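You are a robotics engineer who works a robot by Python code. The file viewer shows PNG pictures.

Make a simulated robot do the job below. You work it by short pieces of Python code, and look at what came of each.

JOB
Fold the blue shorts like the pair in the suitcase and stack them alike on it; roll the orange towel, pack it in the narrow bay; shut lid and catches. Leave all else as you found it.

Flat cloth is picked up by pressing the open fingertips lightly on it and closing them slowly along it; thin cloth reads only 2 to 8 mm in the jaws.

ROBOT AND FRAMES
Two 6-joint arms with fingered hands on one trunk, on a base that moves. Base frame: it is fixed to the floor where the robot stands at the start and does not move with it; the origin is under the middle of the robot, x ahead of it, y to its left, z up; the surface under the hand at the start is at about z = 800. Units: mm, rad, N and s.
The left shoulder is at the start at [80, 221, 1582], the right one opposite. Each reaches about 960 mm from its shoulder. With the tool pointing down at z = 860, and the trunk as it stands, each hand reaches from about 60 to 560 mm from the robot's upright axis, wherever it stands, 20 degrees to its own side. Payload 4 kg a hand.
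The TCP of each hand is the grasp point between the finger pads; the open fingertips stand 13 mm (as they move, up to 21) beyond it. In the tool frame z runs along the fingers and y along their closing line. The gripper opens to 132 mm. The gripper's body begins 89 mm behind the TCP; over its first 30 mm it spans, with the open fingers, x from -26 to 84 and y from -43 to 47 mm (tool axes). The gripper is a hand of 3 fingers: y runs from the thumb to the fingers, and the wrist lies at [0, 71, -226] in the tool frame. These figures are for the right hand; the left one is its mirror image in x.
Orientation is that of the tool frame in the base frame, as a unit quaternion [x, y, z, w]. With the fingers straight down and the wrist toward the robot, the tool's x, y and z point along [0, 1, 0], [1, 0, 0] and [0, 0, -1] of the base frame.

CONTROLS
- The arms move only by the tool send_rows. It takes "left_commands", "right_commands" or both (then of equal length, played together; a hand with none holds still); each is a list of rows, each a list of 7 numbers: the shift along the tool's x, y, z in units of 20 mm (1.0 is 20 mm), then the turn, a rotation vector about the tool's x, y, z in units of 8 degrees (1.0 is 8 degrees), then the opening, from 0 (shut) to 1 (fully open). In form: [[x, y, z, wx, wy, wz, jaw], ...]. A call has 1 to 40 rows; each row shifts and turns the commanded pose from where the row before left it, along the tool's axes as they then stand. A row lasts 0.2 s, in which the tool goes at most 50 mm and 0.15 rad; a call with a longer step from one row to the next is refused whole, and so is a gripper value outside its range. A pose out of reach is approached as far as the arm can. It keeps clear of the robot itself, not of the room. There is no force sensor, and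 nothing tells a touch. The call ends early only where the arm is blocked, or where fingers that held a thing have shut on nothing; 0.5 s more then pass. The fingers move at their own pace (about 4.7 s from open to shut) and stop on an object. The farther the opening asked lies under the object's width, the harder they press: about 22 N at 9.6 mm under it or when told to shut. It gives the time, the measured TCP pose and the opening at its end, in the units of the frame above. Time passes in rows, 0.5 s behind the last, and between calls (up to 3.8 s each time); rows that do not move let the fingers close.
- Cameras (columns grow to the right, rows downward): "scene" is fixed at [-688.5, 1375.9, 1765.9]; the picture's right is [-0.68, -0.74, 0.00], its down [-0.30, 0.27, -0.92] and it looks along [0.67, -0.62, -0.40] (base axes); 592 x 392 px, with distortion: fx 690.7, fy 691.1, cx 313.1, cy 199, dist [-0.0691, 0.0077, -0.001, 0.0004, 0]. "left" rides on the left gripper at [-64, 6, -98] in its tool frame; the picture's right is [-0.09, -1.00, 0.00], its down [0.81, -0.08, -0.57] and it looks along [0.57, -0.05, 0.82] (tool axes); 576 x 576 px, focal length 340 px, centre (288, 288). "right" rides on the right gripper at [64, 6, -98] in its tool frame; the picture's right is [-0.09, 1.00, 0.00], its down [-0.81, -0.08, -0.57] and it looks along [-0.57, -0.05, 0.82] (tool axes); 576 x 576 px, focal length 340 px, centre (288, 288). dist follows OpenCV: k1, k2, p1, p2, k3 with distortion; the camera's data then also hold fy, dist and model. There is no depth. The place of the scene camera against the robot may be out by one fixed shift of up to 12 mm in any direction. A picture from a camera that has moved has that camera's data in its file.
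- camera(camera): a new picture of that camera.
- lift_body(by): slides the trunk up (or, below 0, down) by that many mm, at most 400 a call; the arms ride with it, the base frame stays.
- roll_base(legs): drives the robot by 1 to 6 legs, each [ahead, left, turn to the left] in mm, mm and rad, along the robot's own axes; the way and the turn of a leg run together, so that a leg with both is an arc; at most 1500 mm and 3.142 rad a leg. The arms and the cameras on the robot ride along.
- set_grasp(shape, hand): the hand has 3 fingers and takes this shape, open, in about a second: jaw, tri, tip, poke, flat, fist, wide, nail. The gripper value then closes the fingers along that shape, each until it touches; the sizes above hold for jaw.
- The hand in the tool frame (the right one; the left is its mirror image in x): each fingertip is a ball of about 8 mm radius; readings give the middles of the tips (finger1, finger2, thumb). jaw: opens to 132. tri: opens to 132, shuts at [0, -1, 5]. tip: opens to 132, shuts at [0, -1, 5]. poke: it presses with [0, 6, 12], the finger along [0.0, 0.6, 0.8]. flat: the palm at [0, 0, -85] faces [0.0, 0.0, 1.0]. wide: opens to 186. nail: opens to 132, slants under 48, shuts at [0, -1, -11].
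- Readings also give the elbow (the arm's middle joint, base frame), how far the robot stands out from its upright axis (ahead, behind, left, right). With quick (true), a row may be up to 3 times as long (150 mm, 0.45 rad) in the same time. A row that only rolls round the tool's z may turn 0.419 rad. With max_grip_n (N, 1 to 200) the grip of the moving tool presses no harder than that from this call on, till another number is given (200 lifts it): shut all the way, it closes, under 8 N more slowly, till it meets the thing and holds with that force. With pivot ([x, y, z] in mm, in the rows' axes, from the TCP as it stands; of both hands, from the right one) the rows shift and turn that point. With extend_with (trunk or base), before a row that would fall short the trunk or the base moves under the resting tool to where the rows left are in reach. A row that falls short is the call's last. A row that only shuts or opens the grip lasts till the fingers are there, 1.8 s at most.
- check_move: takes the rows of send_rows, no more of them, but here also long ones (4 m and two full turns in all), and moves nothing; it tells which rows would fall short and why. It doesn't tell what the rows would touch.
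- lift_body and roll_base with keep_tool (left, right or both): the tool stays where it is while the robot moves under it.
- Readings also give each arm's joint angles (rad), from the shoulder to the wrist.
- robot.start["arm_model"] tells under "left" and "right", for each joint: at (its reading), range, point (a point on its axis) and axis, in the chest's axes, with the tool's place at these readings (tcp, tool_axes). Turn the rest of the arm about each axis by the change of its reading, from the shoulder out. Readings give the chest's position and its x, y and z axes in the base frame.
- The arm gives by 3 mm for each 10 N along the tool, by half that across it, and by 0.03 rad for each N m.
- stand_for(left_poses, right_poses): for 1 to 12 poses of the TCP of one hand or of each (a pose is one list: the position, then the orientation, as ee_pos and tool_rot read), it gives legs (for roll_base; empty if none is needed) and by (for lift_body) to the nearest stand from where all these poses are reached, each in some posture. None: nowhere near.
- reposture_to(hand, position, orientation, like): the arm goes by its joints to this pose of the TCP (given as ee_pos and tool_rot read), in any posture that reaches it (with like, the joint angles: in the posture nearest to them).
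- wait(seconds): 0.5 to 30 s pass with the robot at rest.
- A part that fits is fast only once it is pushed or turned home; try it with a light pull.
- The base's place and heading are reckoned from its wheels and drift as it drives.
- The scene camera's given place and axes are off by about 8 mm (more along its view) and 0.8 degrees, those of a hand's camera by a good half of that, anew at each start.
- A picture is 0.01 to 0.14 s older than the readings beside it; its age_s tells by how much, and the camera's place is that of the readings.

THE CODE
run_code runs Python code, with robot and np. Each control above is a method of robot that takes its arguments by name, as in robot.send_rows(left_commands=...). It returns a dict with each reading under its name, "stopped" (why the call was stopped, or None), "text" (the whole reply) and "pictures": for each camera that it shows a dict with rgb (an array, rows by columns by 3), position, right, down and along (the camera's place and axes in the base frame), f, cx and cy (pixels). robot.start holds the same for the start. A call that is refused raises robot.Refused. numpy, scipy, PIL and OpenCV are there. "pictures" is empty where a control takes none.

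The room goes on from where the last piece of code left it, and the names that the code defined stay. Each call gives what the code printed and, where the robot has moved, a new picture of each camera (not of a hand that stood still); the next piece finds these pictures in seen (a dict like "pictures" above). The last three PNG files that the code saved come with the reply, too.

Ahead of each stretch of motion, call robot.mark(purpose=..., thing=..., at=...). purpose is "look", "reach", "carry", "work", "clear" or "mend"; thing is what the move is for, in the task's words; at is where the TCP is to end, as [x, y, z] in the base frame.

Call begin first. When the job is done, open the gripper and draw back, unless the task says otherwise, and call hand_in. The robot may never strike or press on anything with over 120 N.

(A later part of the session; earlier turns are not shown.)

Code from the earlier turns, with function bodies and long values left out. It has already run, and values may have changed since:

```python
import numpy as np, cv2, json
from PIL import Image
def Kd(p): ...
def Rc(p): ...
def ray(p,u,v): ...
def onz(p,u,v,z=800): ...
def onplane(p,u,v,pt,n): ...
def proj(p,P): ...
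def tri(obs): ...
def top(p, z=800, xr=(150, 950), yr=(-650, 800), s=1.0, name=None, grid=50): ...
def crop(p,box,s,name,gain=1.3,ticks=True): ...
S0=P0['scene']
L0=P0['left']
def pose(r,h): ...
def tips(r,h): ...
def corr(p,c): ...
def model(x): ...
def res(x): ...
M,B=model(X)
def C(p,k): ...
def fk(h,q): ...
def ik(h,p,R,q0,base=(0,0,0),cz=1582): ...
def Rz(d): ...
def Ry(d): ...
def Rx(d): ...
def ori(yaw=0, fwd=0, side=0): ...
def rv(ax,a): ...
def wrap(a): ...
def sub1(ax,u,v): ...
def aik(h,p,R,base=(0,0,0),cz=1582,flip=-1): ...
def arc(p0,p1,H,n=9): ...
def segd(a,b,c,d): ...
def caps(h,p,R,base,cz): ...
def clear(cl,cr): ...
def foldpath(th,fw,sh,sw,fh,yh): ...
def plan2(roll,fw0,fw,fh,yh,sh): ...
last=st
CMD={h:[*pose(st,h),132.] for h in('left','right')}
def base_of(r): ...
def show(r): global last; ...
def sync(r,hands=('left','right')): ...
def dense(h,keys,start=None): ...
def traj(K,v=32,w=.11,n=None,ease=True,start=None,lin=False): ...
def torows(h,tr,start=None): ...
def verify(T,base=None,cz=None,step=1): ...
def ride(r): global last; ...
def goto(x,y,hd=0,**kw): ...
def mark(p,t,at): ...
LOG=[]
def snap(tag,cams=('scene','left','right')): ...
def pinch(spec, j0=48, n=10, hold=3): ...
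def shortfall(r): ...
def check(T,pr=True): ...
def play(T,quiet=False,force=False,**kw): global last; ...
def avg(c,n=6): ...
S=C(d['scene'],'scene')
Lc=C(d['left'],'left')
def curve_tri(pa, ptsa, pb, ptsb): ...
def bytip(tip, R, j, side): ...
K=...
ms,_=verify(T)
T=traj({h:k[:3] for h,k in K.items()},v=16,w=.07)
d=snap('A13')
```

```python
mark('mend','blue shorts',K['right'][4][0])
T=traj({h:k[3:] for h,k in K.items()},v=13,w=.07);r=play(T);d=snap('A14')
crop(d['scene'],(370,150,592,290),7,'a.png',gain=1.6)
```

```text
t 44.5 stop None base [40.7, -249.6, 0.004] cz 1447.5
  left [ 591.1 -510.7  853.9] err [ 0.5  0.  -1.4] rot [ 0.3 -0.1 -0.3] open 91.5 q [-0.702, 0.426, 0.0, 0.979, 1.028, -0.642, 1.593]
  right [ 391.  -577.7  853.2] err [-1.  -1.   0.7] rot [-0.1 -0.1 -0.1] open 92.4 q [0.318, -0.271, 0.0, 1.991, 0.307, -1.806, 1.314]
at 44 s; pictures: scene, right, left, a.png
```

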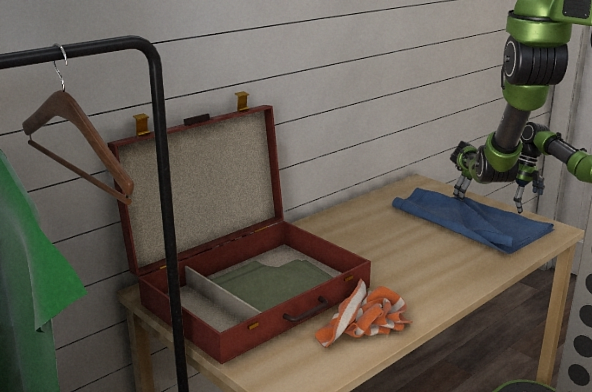

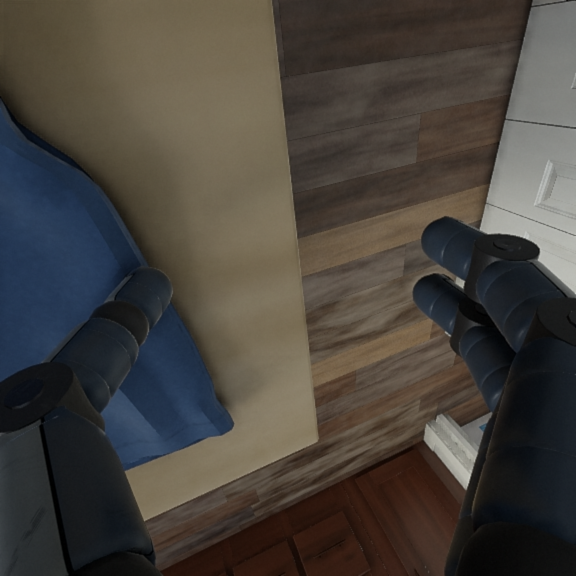

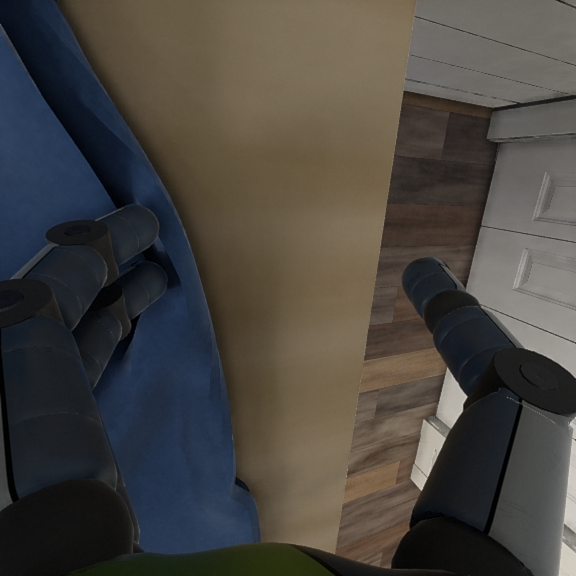

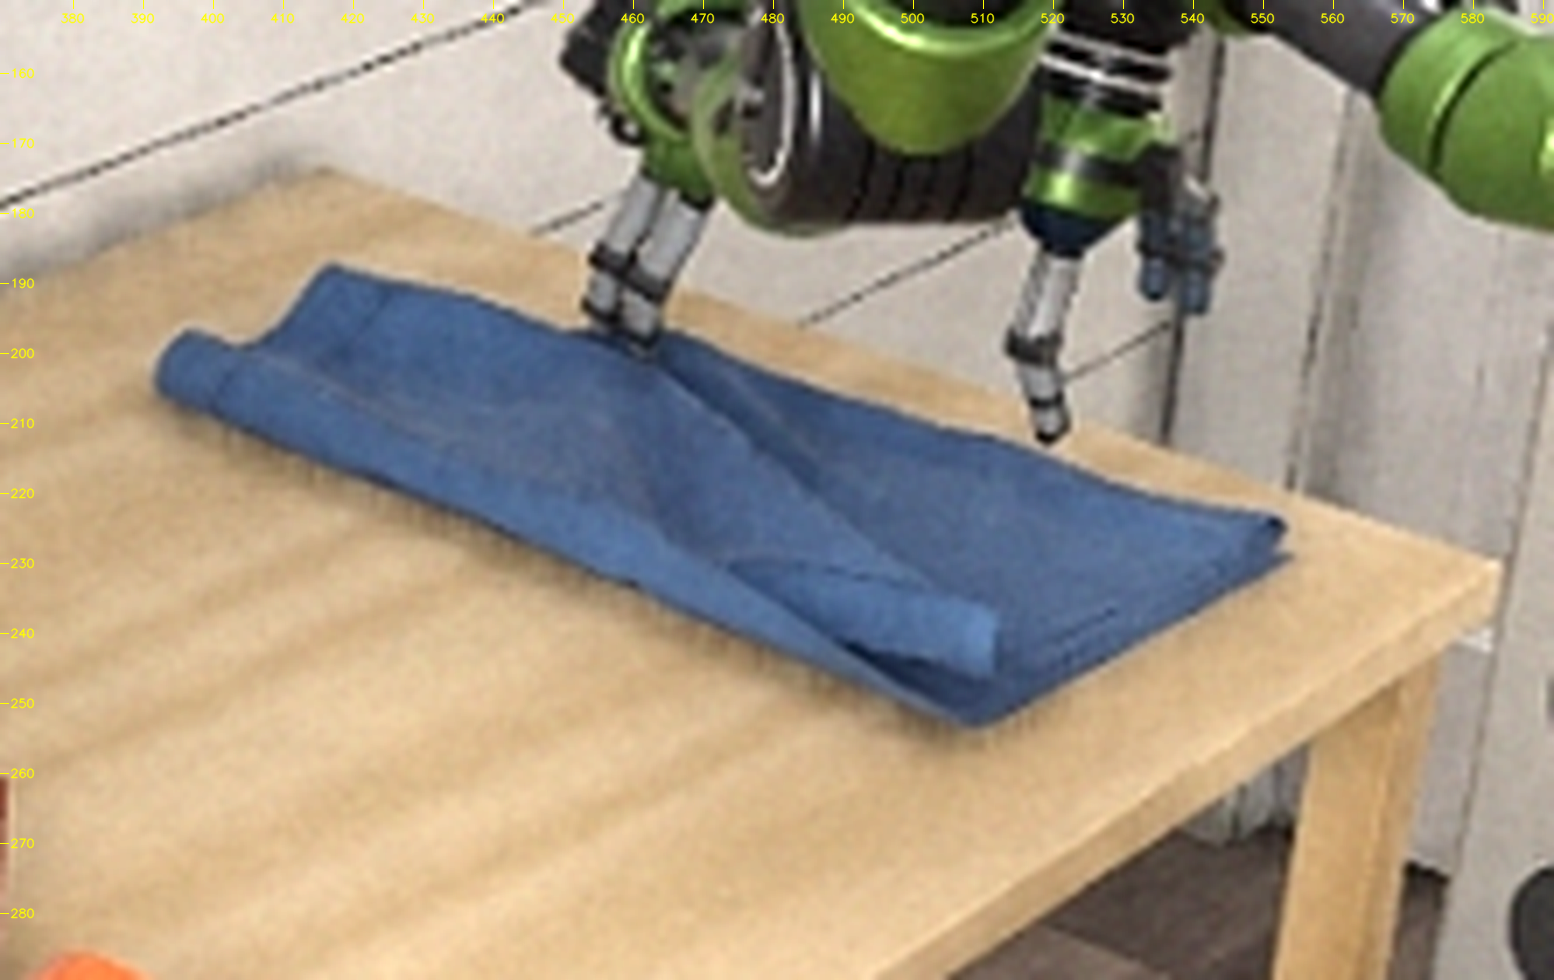

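```python
a=top(C(d['scene'],'scene'),808,xr=(200,820),yr=(-620,-170),s=1.6);b=top(C(d['left'],'left'),812,xr=(200,820),yr=(-620,-320),s=1.6);c=top(C(d['right'],'right'),812,xr=(200,820),yr=(-620,-320),s=1.6)
Image.fromarray(np.hstack([a,np.clip(b*1.5,0,255).astype(np.uint8),c])).save('a.png')
crop(d['left'],(0,0,300,576),3,'b.png',gain=2.4)
```

```text
at 44 s; pictures: a.png, b.png
```

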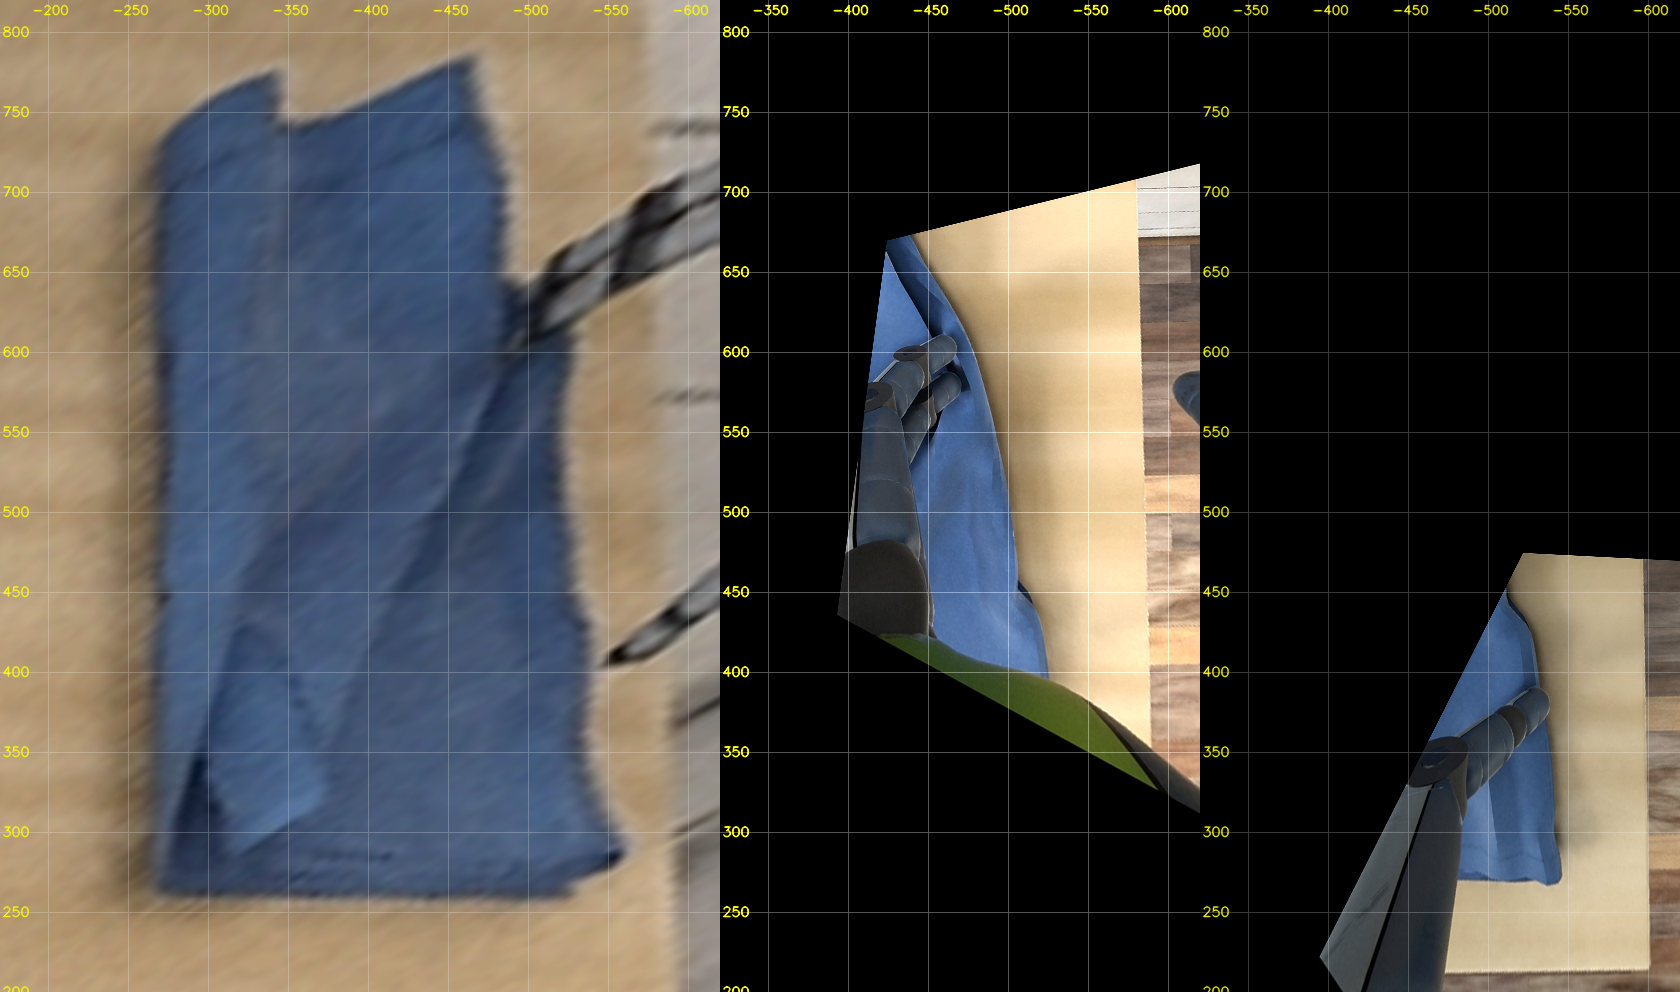

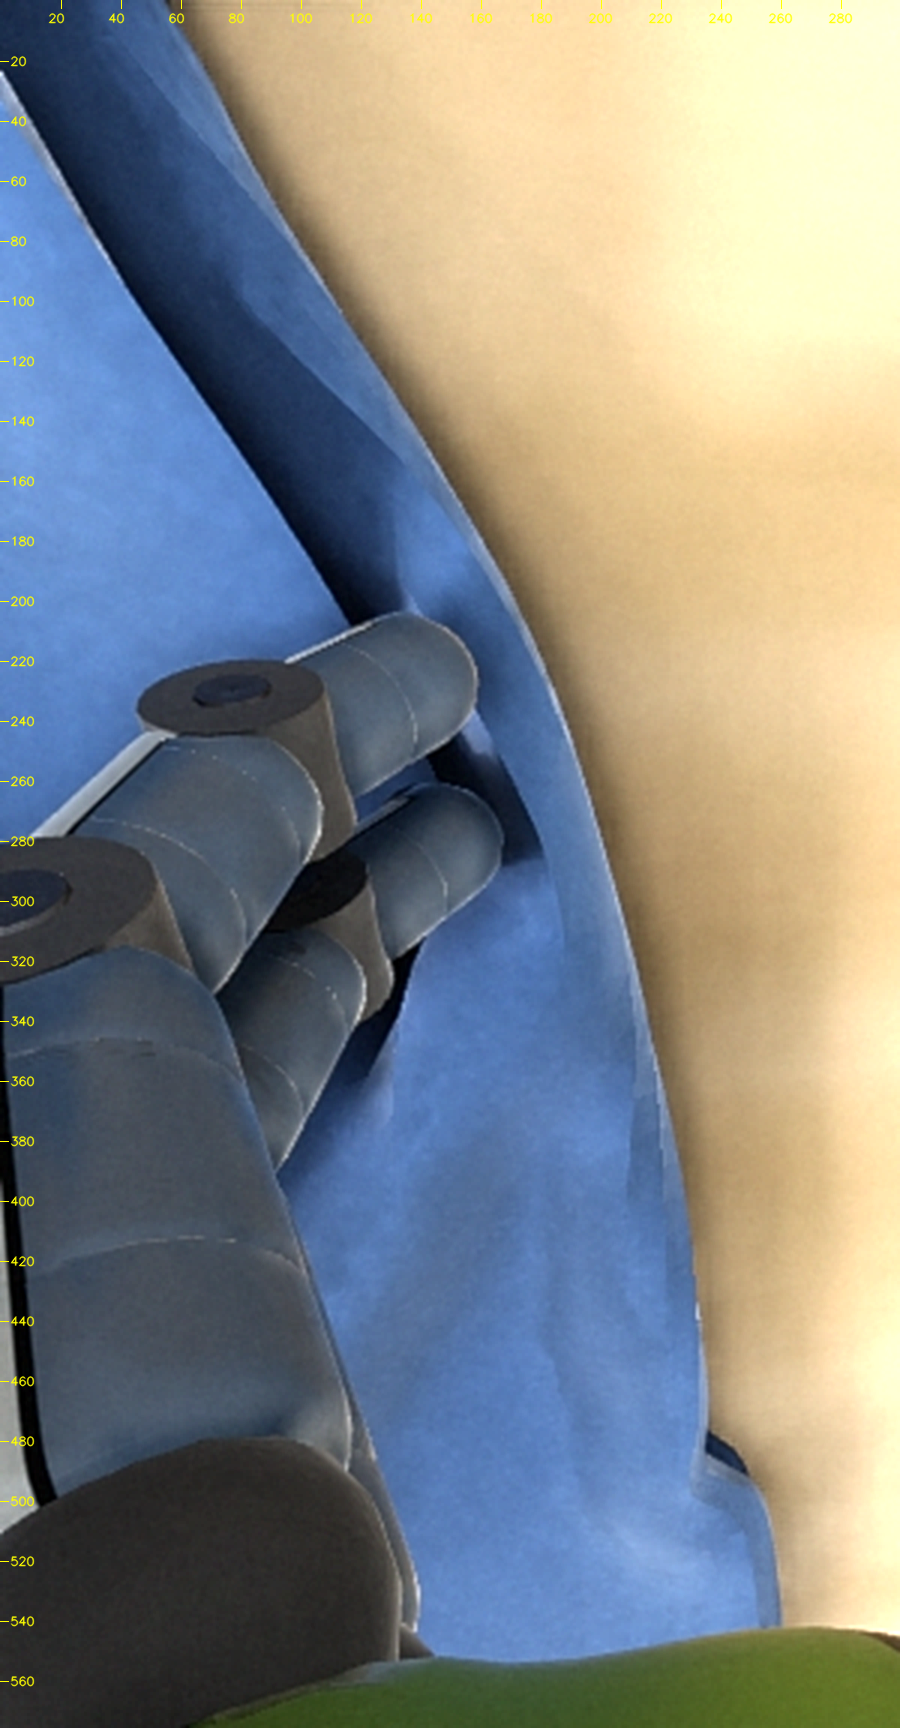

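```python
K={'left':[((595,-505,890),ori(90,18,-20),92),((665,-375,935),ori(90,14,-5),80)],
   'right':[((391,-560,885),ori(-90,0,-20),92),((400,-385,935),ori(-90,0,-5),80)]}
T=traj(K,v=24,w=.07);ms,_=verify(T)
mark('mend','blue shorts',(665,-375,935))
r=play(T);d=snap('A15')
crop(d['scene'],(370,150,592,290),7,'a.png',gain=1.6)
crop(d['left'],(60,40,520,560),2,'b.png',gain=2.4)
crop(d['right'],(60,0,520,400),2,'c.png',gain=2.0)
```

```text
rows 11 margin [0.55 0.05] [0 5] clear 52 1 dq 0.1
t 47.4 stop None base [40.7, -249.6, 0.004] cz 1447.5
  left [ 665.6 -375.4  933.9] err [ 0.6 -0.4 -1.1] rot [ 0.   0.2 -0. ] open 81.0 q [-0.485, 0.482, 0.0, 1.243, 0.621, -1.182, 1.895]
  right [ 399.9 -385.8  935.6] err [-0.1 -0.8  0.6] rot [-0.2 -0.1 -0.2] open 79.8 q [-0.127, -0.246, 0.0, 2.201, 0.62, -1.808, 1.897]
at 47 s; pictures: scene, right, left, a.png, b.png, c.png
```

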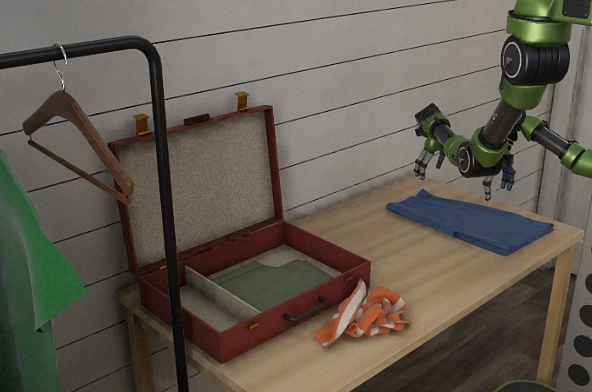

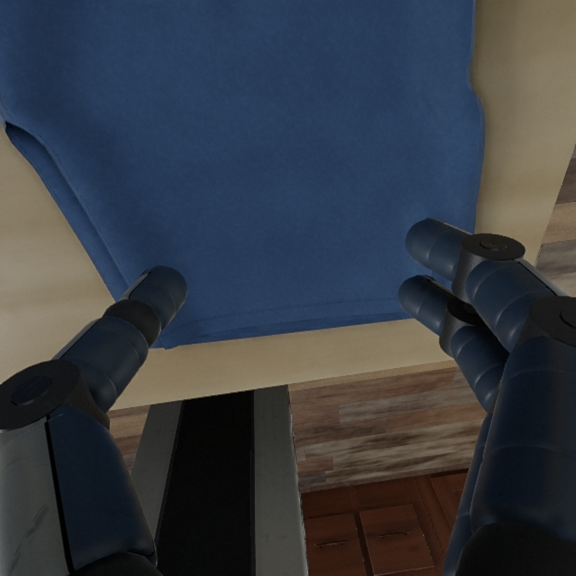

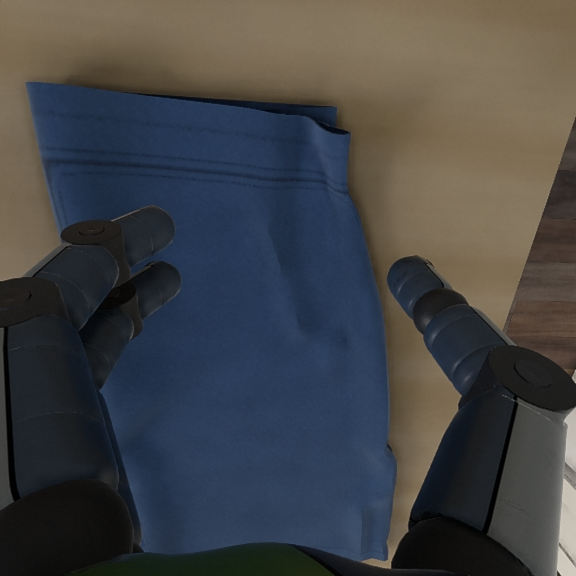

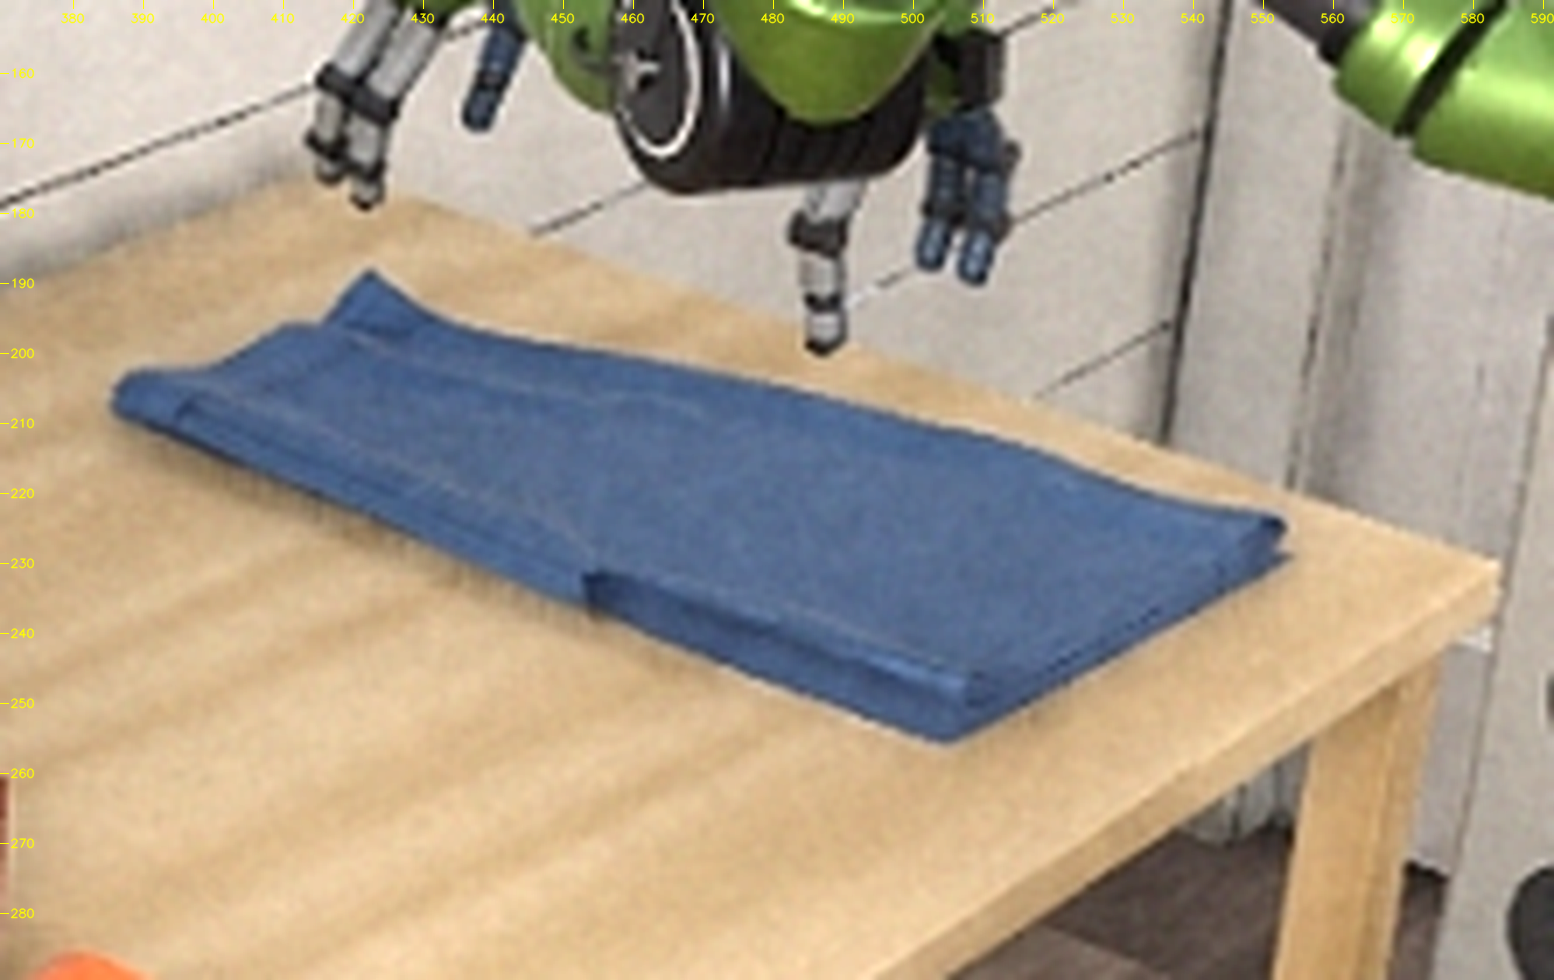

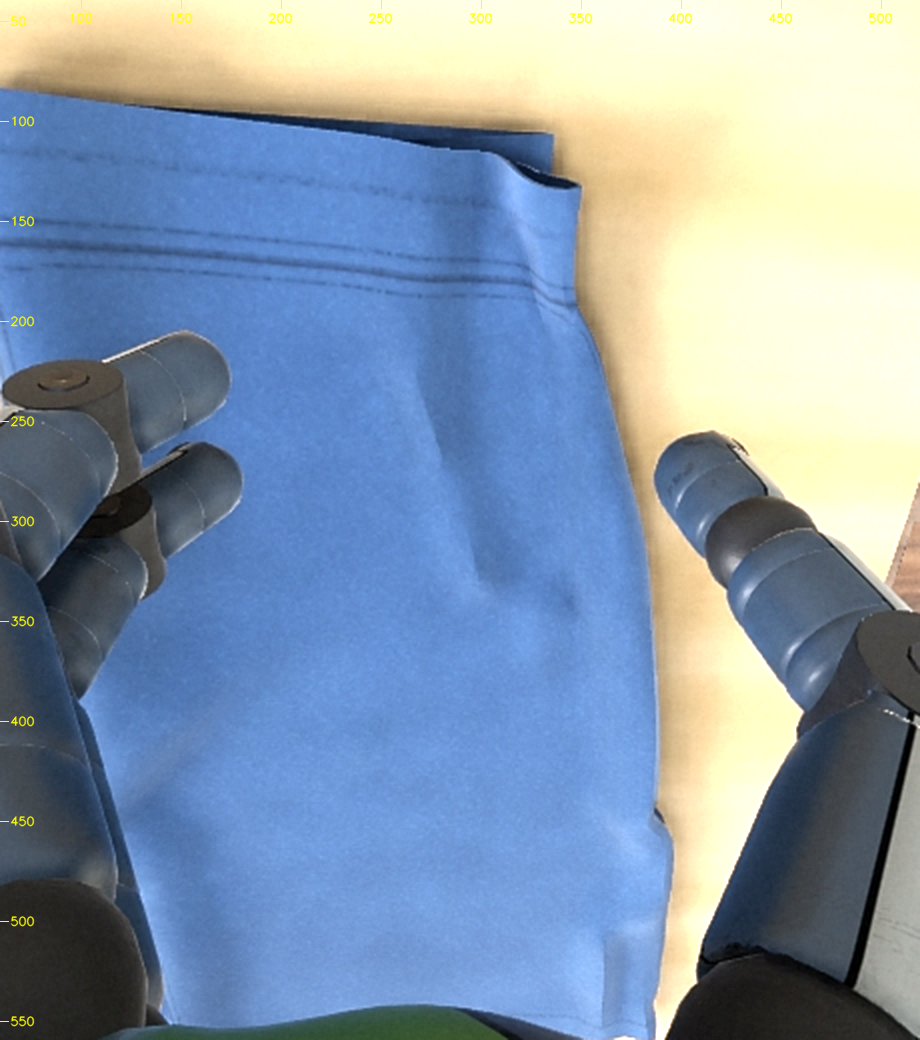

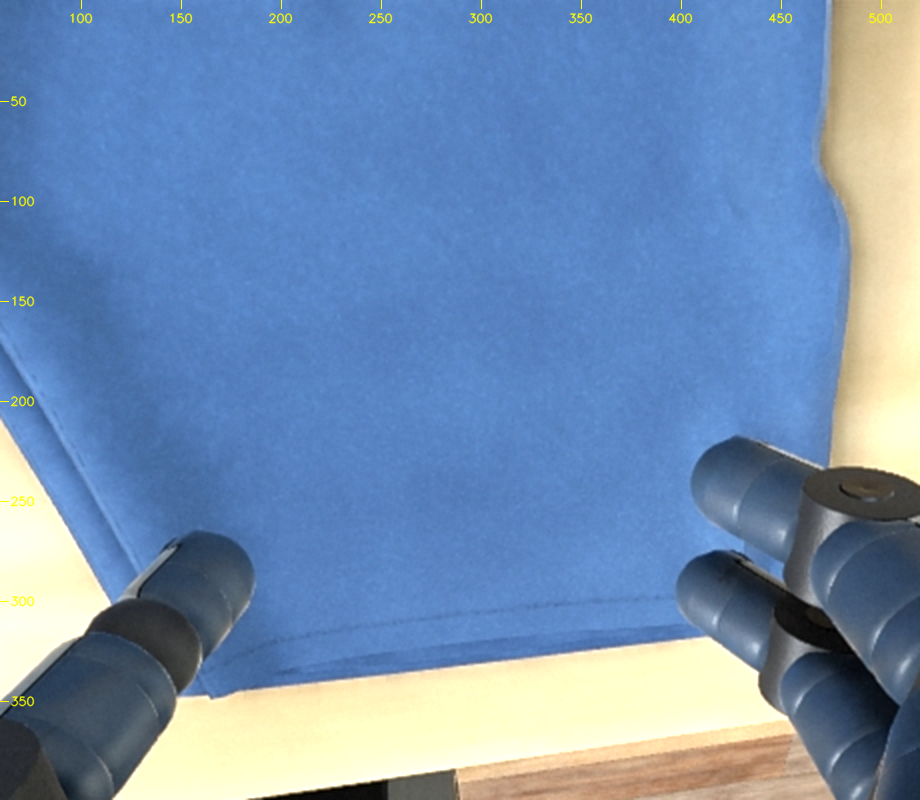

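```python
a=top(C(d['scene'],'scene'),812,xr=(200,800),yr=(-600,-180),s=1.4);b=top(C(d['left'],'left'),816,xr=(200,800),yr=(-600,-180),s=1.4);c=top(C(d['right'],'right'),816,xr=(200,800),yr=(-600,-180),s=1.4)
Image.fromarray(np.hstack([a,np.clip(b*1.5,0,255).astype(np.uint8),c])).save('a.png')
S,Lc,Rr=[C(d[k],k) for k in('scene','left','right')]
print('waist fold',tri([(Lc,27,83),(S,386,205)]),'waist outer',tri([(Lc,349,132),(S,422.5,188.5)]))
print('notch',tri([(Lc,388,446),(Rr,470,84)]),'crotch',tri([(Rr,7,122),(S,453.5,232)]),'hem inner',tri([(Rr,167,348),(S,507,249)]))
print('green',[onz(C(L0,'left'),*uv,z).round() for uv,z in[((176,359.5),815),((188,450),815),((367,460),815),((424,323),815),((236,352),812),((234.5,308),812)]])
print('green scene',[onz(C(S0,'scene'),*uv,812).round() for uv in[(297,258.5),(305,259.5),(332,276.5),(278,266.5)]])
print('bay',B(-167,-240,809),B(167,-240,809),B(-167,109,809),B(167,109,809))
```

```text
waist fold (array([ 730.05, -235.67,  821.37]), [0.5, 0.5]) waist outer (array([ 721.77, -416.29,  835.21]), [1.3, 1.3])
notch (array([ 438.74, -513.62,  801.1 ]), [1.0, 1.0]) crotch (array([ 450.37, -246.23,  817.6 ]), [1.8, 1.8]) hem inner (array([ 273.61, -279.51,  816.3 ]), [3.2, 3.2])
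green [array([717., 334., 815.]), array([718., 529., 815.]), array([447., 531., 815.]), array([450., 253., 815.]), array([648., 318., 812.]), array([650., 254., 812.])]
green scene [array([653., 231., 812.]), array([633., 217., 812.]), array([510., 227., 812.]), array([653., 303., 812.])]
bay [420.56 190.17 809.  ] [754.45 198.76 809.  ] [411.58 539.06 809.  ] [745.47 547.65 809.  ]
at 47 s; pictures: a.png
```

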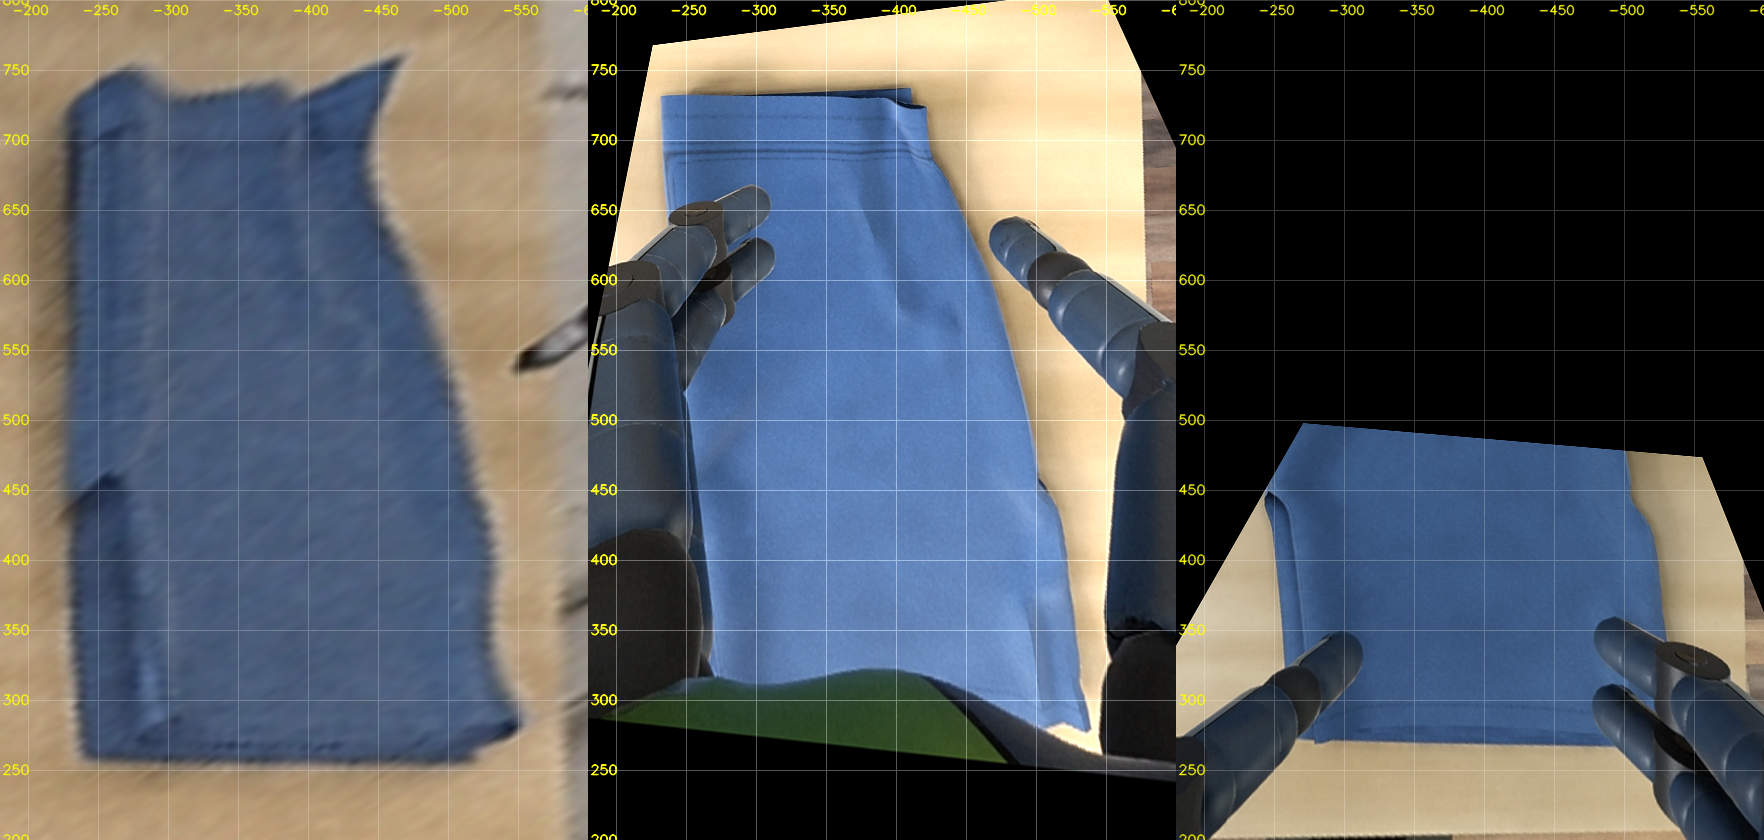

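```python
def keep(r):
    global last
    show(r);sync(r);return r
K={'left':[((560,-315,915),ori(45,10,0),80),((464,-278,862),ori(0,0,0),80)],
   'right':[((435,-450,910),ori(-45,4,0),80),((464,-470,862),ori(0,0,0),80)]}
T=traj(K,v=26,w=.12);ms,_=verify(T,cz=1582);print(ms.T)
for z in(816,):print([aik(h,(464,y,z),ori(0),base_of(last)[0],1582)[:2] for h,y in(('left',-278),('right',-470))])
```

```text
rows 15 margin [ 0.18 -0.03] [ 0 10] clear 20 13 dq 0.14
[[ 0.18  0.24  0.31  0.36  0.4   0.44  0.47  0.49  0.43  0.36  0.31  0.27  0.23  0.22  0.21]
 [ 0.48  0.4   0.32  0.24  0.18  0.12  0.07  0.03  0.   -0.02 -0.03 -0.03 -0.02 -0.    0.01]]
[(array([-0.55,  0.63,  0.  ,  0.21,  0.34, -1.47,  0.4 ]), np.float64(-0.06343049673590372)), (array([ 0.01,  0.23,  0.  ,  0.89, -0.  , -1.82, -0.  ]), np.float64(0.18668499376122671))]
at 47 s; pictures: none, as the robot has not moved
```

```python
b=base_of(last)[0]
for cz in(1540,1555):
    print(cz,[np.round(aik(h,(464,y,816),ori(0),b,cz)[1],2) for h,y in(('left',-278),('right',-470))])
    for x,z in((464,862),(464,950),(464,1050),(464,1130),(540,1130)):
        print('  ',x,z,[[float(np.round(aik(h,(x,y,z),ori(0,f),b,cz)[1],2)) for f in(10,20,30,40,50,60)] for h,y in(('left',-278),('right',-470))])
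print('case')
for by in(300,360,400):
  for bx in(0,40):
    bb=(bx,by,0)
    print(bx,by,[[float(np.round(aik(h,p,ori(0,f),bb,1555)[1],2)) for p,f in(((700,y,1080),50),((590,y,960),25),((475,y,850),0),((475,y,850),-6))] for h,y in(('left',492),('right',300))])
```

```text
1540 [np.float64(0.23), np.float64(0.02)]
   464 862 [[0.14, 0.26, 0.4, 0.57, 0.73, 0.89], [-0.0, 0.16, 0.36, 0.59, 0.76, 0.7]]
   464 950 [[-0.12, 0.0, 0.15, 0.31, 0.48, 0.64], [-0.26, -0.09, 0.11, 0.34, 0.54, 0.57]]
   464 1050 [[-0.38, -0.27, -0.14, 0.01, 0.18, 0.36], [-0.55, -0.39, -0.2, 0.03, 0.26, 0.27]]
   464 1130 [[-0.57, -0.49, -0.37, -0.23, -0.06, 0.12], [-0.79, -0.65, -0.47, -0.24, 0.03, 0.06]]
   540 1130 [[-0.53, -0.44, -0.33, -0.19, -0.02, 0.17], [-0.72, -0.59, -0.43, -0.24, -0.01, 0.22]]
1555 [np.float64(0.13), np.float64(0.08)]
   464 862 [[0.18, 0.3, 0.45, 0.61, 0.78, 0.93], [0.04, 0.21, 0.4, 0.63, 0.77, 0.72]]
   464 950 [[-0.08, 0.04, 0.19, 0.35, 0.52, 0.68], [-0.22, -0.05, 0.15, 0.38, 0.59, 0.62]]
   464 1050 [[-0.34, -0.23, -0.1, 0.06, 0.23, 0.4], [-0.51, -0.35, -0.15, 0.08, 0.3, 0.31]]
   464 1130 [[-0.54, -0.45, -0.33, -0.18, -0.01, 0.17], [-0.75, -0.6, -0.41, -0.19, 0.08, 0.1]]
   540 1130 [[-0.49, -0.4, -0.29, -0.14, 0.03, 0.22], [-0.68, -0.55, -0.39, -0.19, 0.04, 0.25]]
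case
0 300 [[0.3, 0.09, 0.02, 0.0], [0.35, 0.18, 0.16, -0.06]]
40 300 [[0.26, 0.05, -0.03, -0.07], [0.3, 0.13, 0.12, 0.1]]
0 360 [[0.31, 0.1, 0.05, 0.03], [0.33, 0.13, 0.11, 0.1]]
40 360 [[0.26, 0.06, -0.01, -0.05], [0.28, 0.09, 0.05, 0.01]]
0 400 [[0.32, 0.12, 0.08, 0.07], [0.31, 0.11, 0.07, 0.06]]
40 400 [[0.27, 0.07, 0.02, -0.02], [0.27, 0.07, 0.01, -0.03]]
at 47 s; pictures: none, as the robot has not moved
```

```python
mark('reach','blue shorts',(464,-278,858))
r=keep(robot.lift_body(by=108,keep_tool='both'))
K={'left':[((555,-312,905),ori(45,16,0),80),((466,-278,858),ori(0,12,0),80)],
   'right':[((435,-452,900),ori(-45,16,0),80),((466,-471,858),ori(0,12,0),80)]}
T=traj(K,v=26,w=.12);ms,_=verify(T);r=play(T);d=snap('B0')
```

```text
t 49.8 stop None base [40.7, -249.6, 0.004] cz 1553.4
  left [ 666.3 -375.2  933.8] err [ 1.3 -0.2 -1.2] rot [ 0.   0.2 -0. ] open 81.0 q [-0.483, 0.532, 0.0, 0.848, 0.75, -0.913, 1.644]
  right [ 399.8 -385.4  935.1] err [-0.2 -0.4  0.1] rot [-0.2 -0.1 -0.1] open 79.8 q [-0.129, -0.279, 0.0, 1.916, 0.6, -1.546, 1.714]
rows 15 margin [0.21 0.07] [14 12] clear 21 13 dq 0.15
t 53.3 stop None base [40.7, -249.6, 0.004] cz 1553.4
  left [ 466.3 -276.9  857.7] err [ 0.3  1.1 -0.3] rot [ 0.1 -0.2 -0.5] open 81.0 q [-0.599, 0.197, 0.0, 1.192, 0.269, -1.792, 0.595]
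  right [ 465.8 -471.4  857.8] err [-0.2 -0.4 -0.2] rot [ 0.2  0.1 -0.1] open 79.8 q [0.003, -0.021, 0.0, 1.457, 0.003, -1.923, 0.0]
at 53 s; pictures: scene, right, left
```

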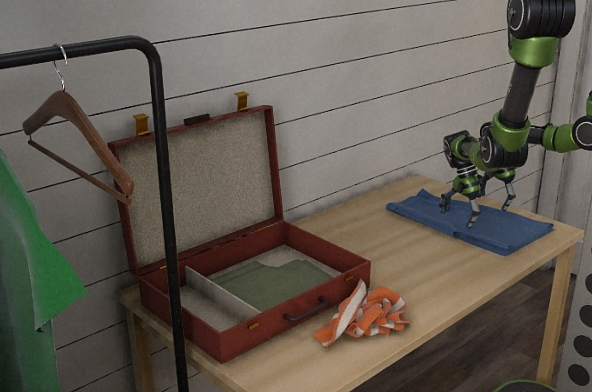

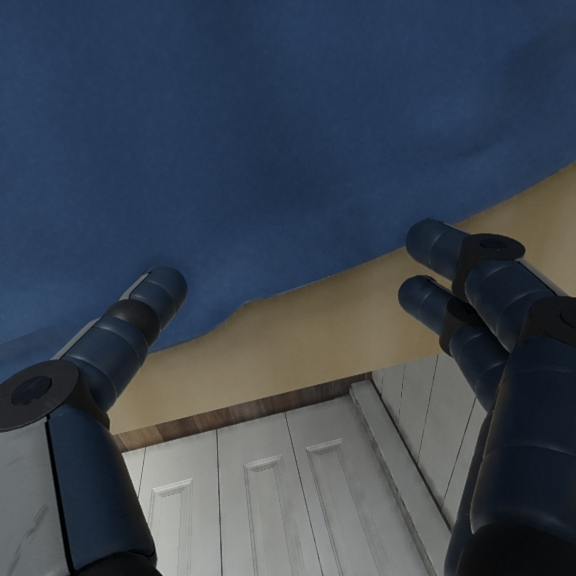

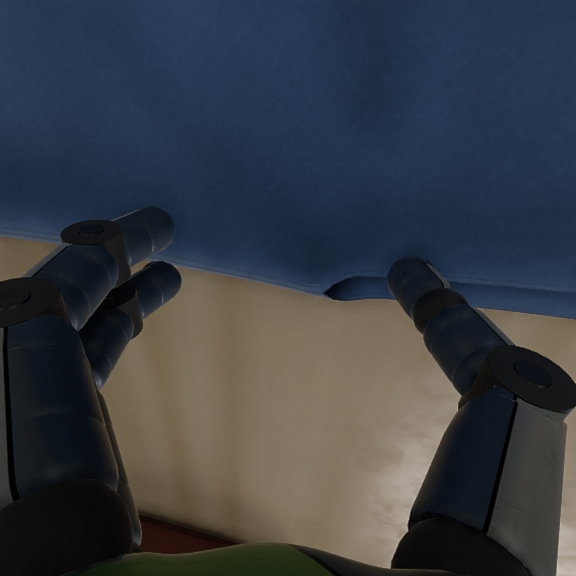

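```python
def overlay(p,pts,name=None,gain=1.9,s=1.5,col=(255,0,0)):
    im=np.clip(cv2.resize(p['rgb'],None,fx=s,fy=s,interpolation=cv2.INTER_CUBIC)*gain,0,255).astype(np.uint8)
    for u,v in proj(p,pts): cv2.circle(im,(int((u+.5)*s),int((v+.5)*s)),4,col,-1)
    if name: Image.fromarray(im).save(name)
    return im
def tipsat(p,R,j): return np.array(p)+np.array([[12,j/2+8,4.7],[-12,j/2+8,4.7],[0,-j/2-9,4.2]])@R.T
a=overlay(C(d['left'],'left'),tipsat((464,-278,824),ori(0),80));b=overlay(C(d['right'],'right'),tipsat((464,-471,822),ori(0),80))
Image.fromarray(np.hstack([a,b])).save('a.png')
Lc,Rr=C(d['left'],'left'),C(d['right'],'right');p=LOG[-2]
print('crotch',tri([(Lc,326,293),(C(p['right'],'right'),7,122)]),'notch',tri([(Rr,245,302),(C(p['right'],'right'),470,84)]))
print([onz(Rr,u,v,812) for u,v in((245,302),(320,279),(400,247))],[onz(Lc,u,v,815) for u,v in((180,262),(326,293),(380,298))])
```

```text
crotch (array([ 453.27, -282.17,  872.84]), [0.2, 0.2]) notch (array([ 446.53, -488.13,  843.76]), [3.5, 3.5])
[array([ 448.67, -508.38,  812.  ]), array([ 488.86, -503.42,  812.  ]), array([ 532.23, -493.49,  812.  ])] [array([ 535.86, -243.37,  815.  ]), array([ 454.37, -241.79,  815.  ]), array([ 427.19, -245.18,  815.  ])]
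at 53 s; pictures: a.png
```

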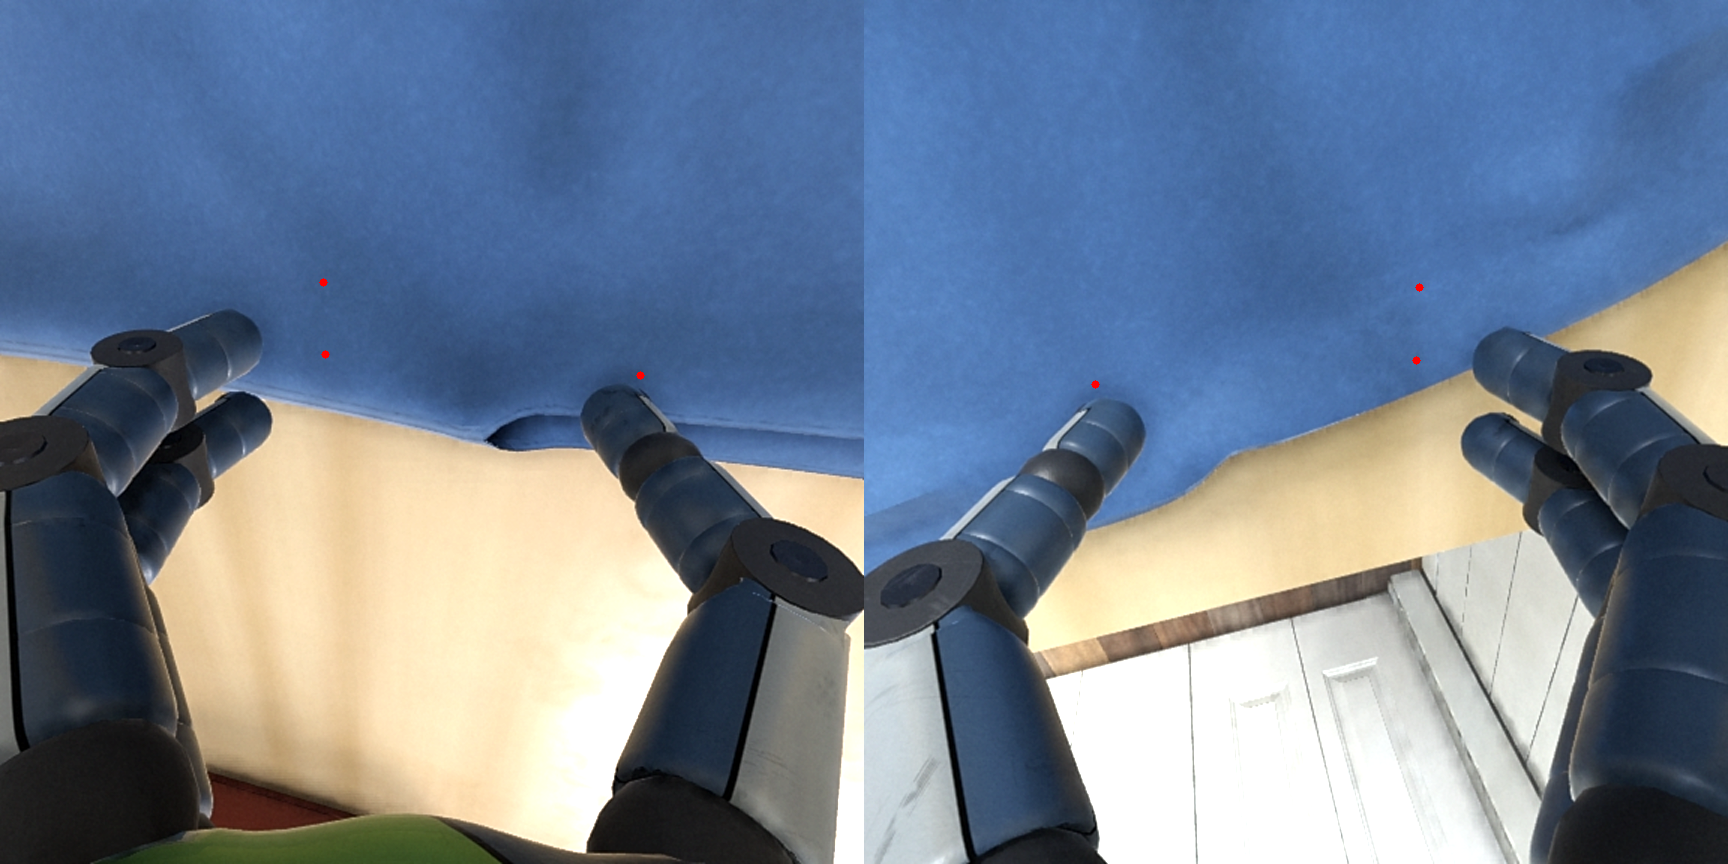

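```python
K={'left':[((464,-279,834),ori(0,2,0),80),((464,-279,816),ori(0,0,0),80)],
   'right':[((465,-470,834),ori(0,2,0),80),((465,-470,816),ori(0,0,0),80)]}
T=traj(K,v=9,w=.06);ms,_=verify(T);r=play(T);d=snap('B1');print(r['left_fingertips'],r['right_fingertips'])
```

```text
rows 7 margin [0.14 0.03] [6 3] clear 19 4 dq 0.12
t 55.2 stop None base [40.7, -249.6, 0.004] cz 1555.8
  left [ 465.3 -278.6  817.8] err [1.3 0.4 1.8] rot [ 0.  -0.6 -0.5] open 79.5 q [-0.548, 0.429, 0.0, 0.682, 0.335, -1.716, 0.483]
  right [ 465.3 -470.3  818.1] err [ 0.3 -0.3  2.1] rot [ 0.  -0.2 -0.2] open 80.4 q [0.0, 0.168, 0.0, 1.07, 0.003, -1.93, 0.003]
[[-12.2, 48.4, 5.0], [12.2, 47.5, 5.2], [-0.5, -48.4, 4.0]] [[11.9, 48.4, 4.9], [-12.3, 49.5, 5.4], [0.1, -49.5, 3.7]]
at 55 s; pictures: scene, right, left
```

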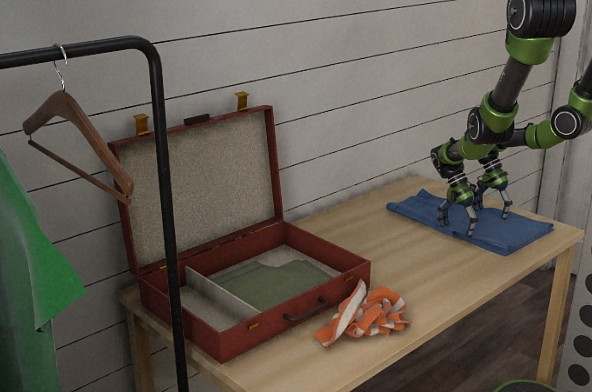

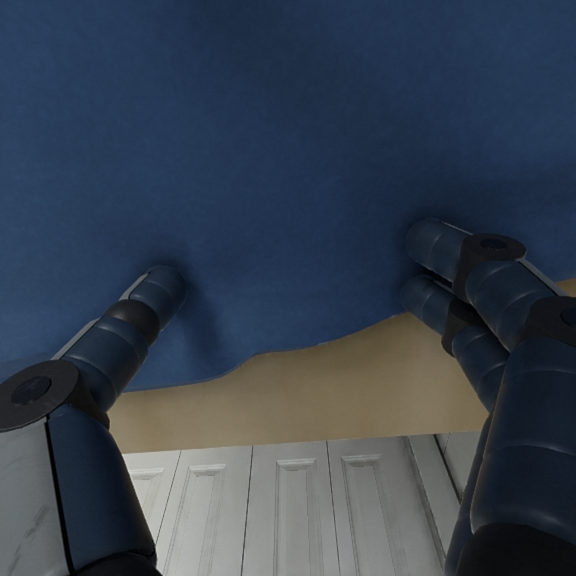

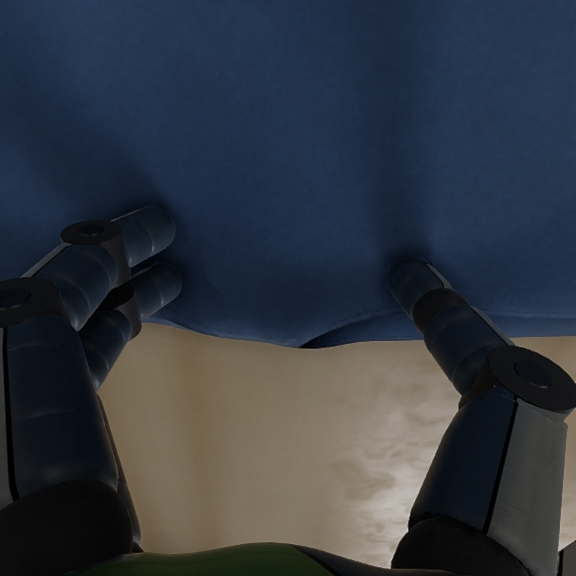

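```python
mark('work','blue shorts',(464,-279,814))
T={}
for h in('left','right'):
    p,R,_=CMD[h];tr=[(p+[0,0,-2],R,80)]
    for i in range(1,17): tr.append((p+[0,0,-2],R,80*(1-i/16)))
    T[h]=tr+[tr[-1]]*2
r=play(T);d=snap('B2');print(r['left_fingertips'],r['right_fingertips'])
crop(d['scene'],(370,150,592,290),7,'a.png',gain=1.6)
Image.fromarray(np.hstack([crop(d[k],(140,150,440,450),3,None,gain=2.4) for k in('left','right')])).save('b.png')
```

```text
t 61.8 stop None base [40.7, -249.6, 0.004] cz 1555.5
  left [ 467.2 -279.   816.8] err [3.2 0.  2.8] rot [ 0.  -0.6 -0.4] open 18.9 q [-0.546, 0.438, 0.0, 0.663, 0.335, -1.707, 0.48]
  right [ 466.3 -470.   816.4] err [1.3 0.  2.4] rot [ 0.1 -0.2 -0.2] open 17.1 q [0.0, 0.173, 0.0, 1.058, 0.003, -1.925, 0.003]
[[-11.3, 12.4, 3.2], [11.8, 13.9, 3.2], [-0.1, -9.0, 0.0]] [[12.5, 11.8, 3.2], [-11.5, 12.4, 3.4], [0.2, -10.3, 0.5]]
at 62 s; pictures: scene, right, left, a.png, b.png
```

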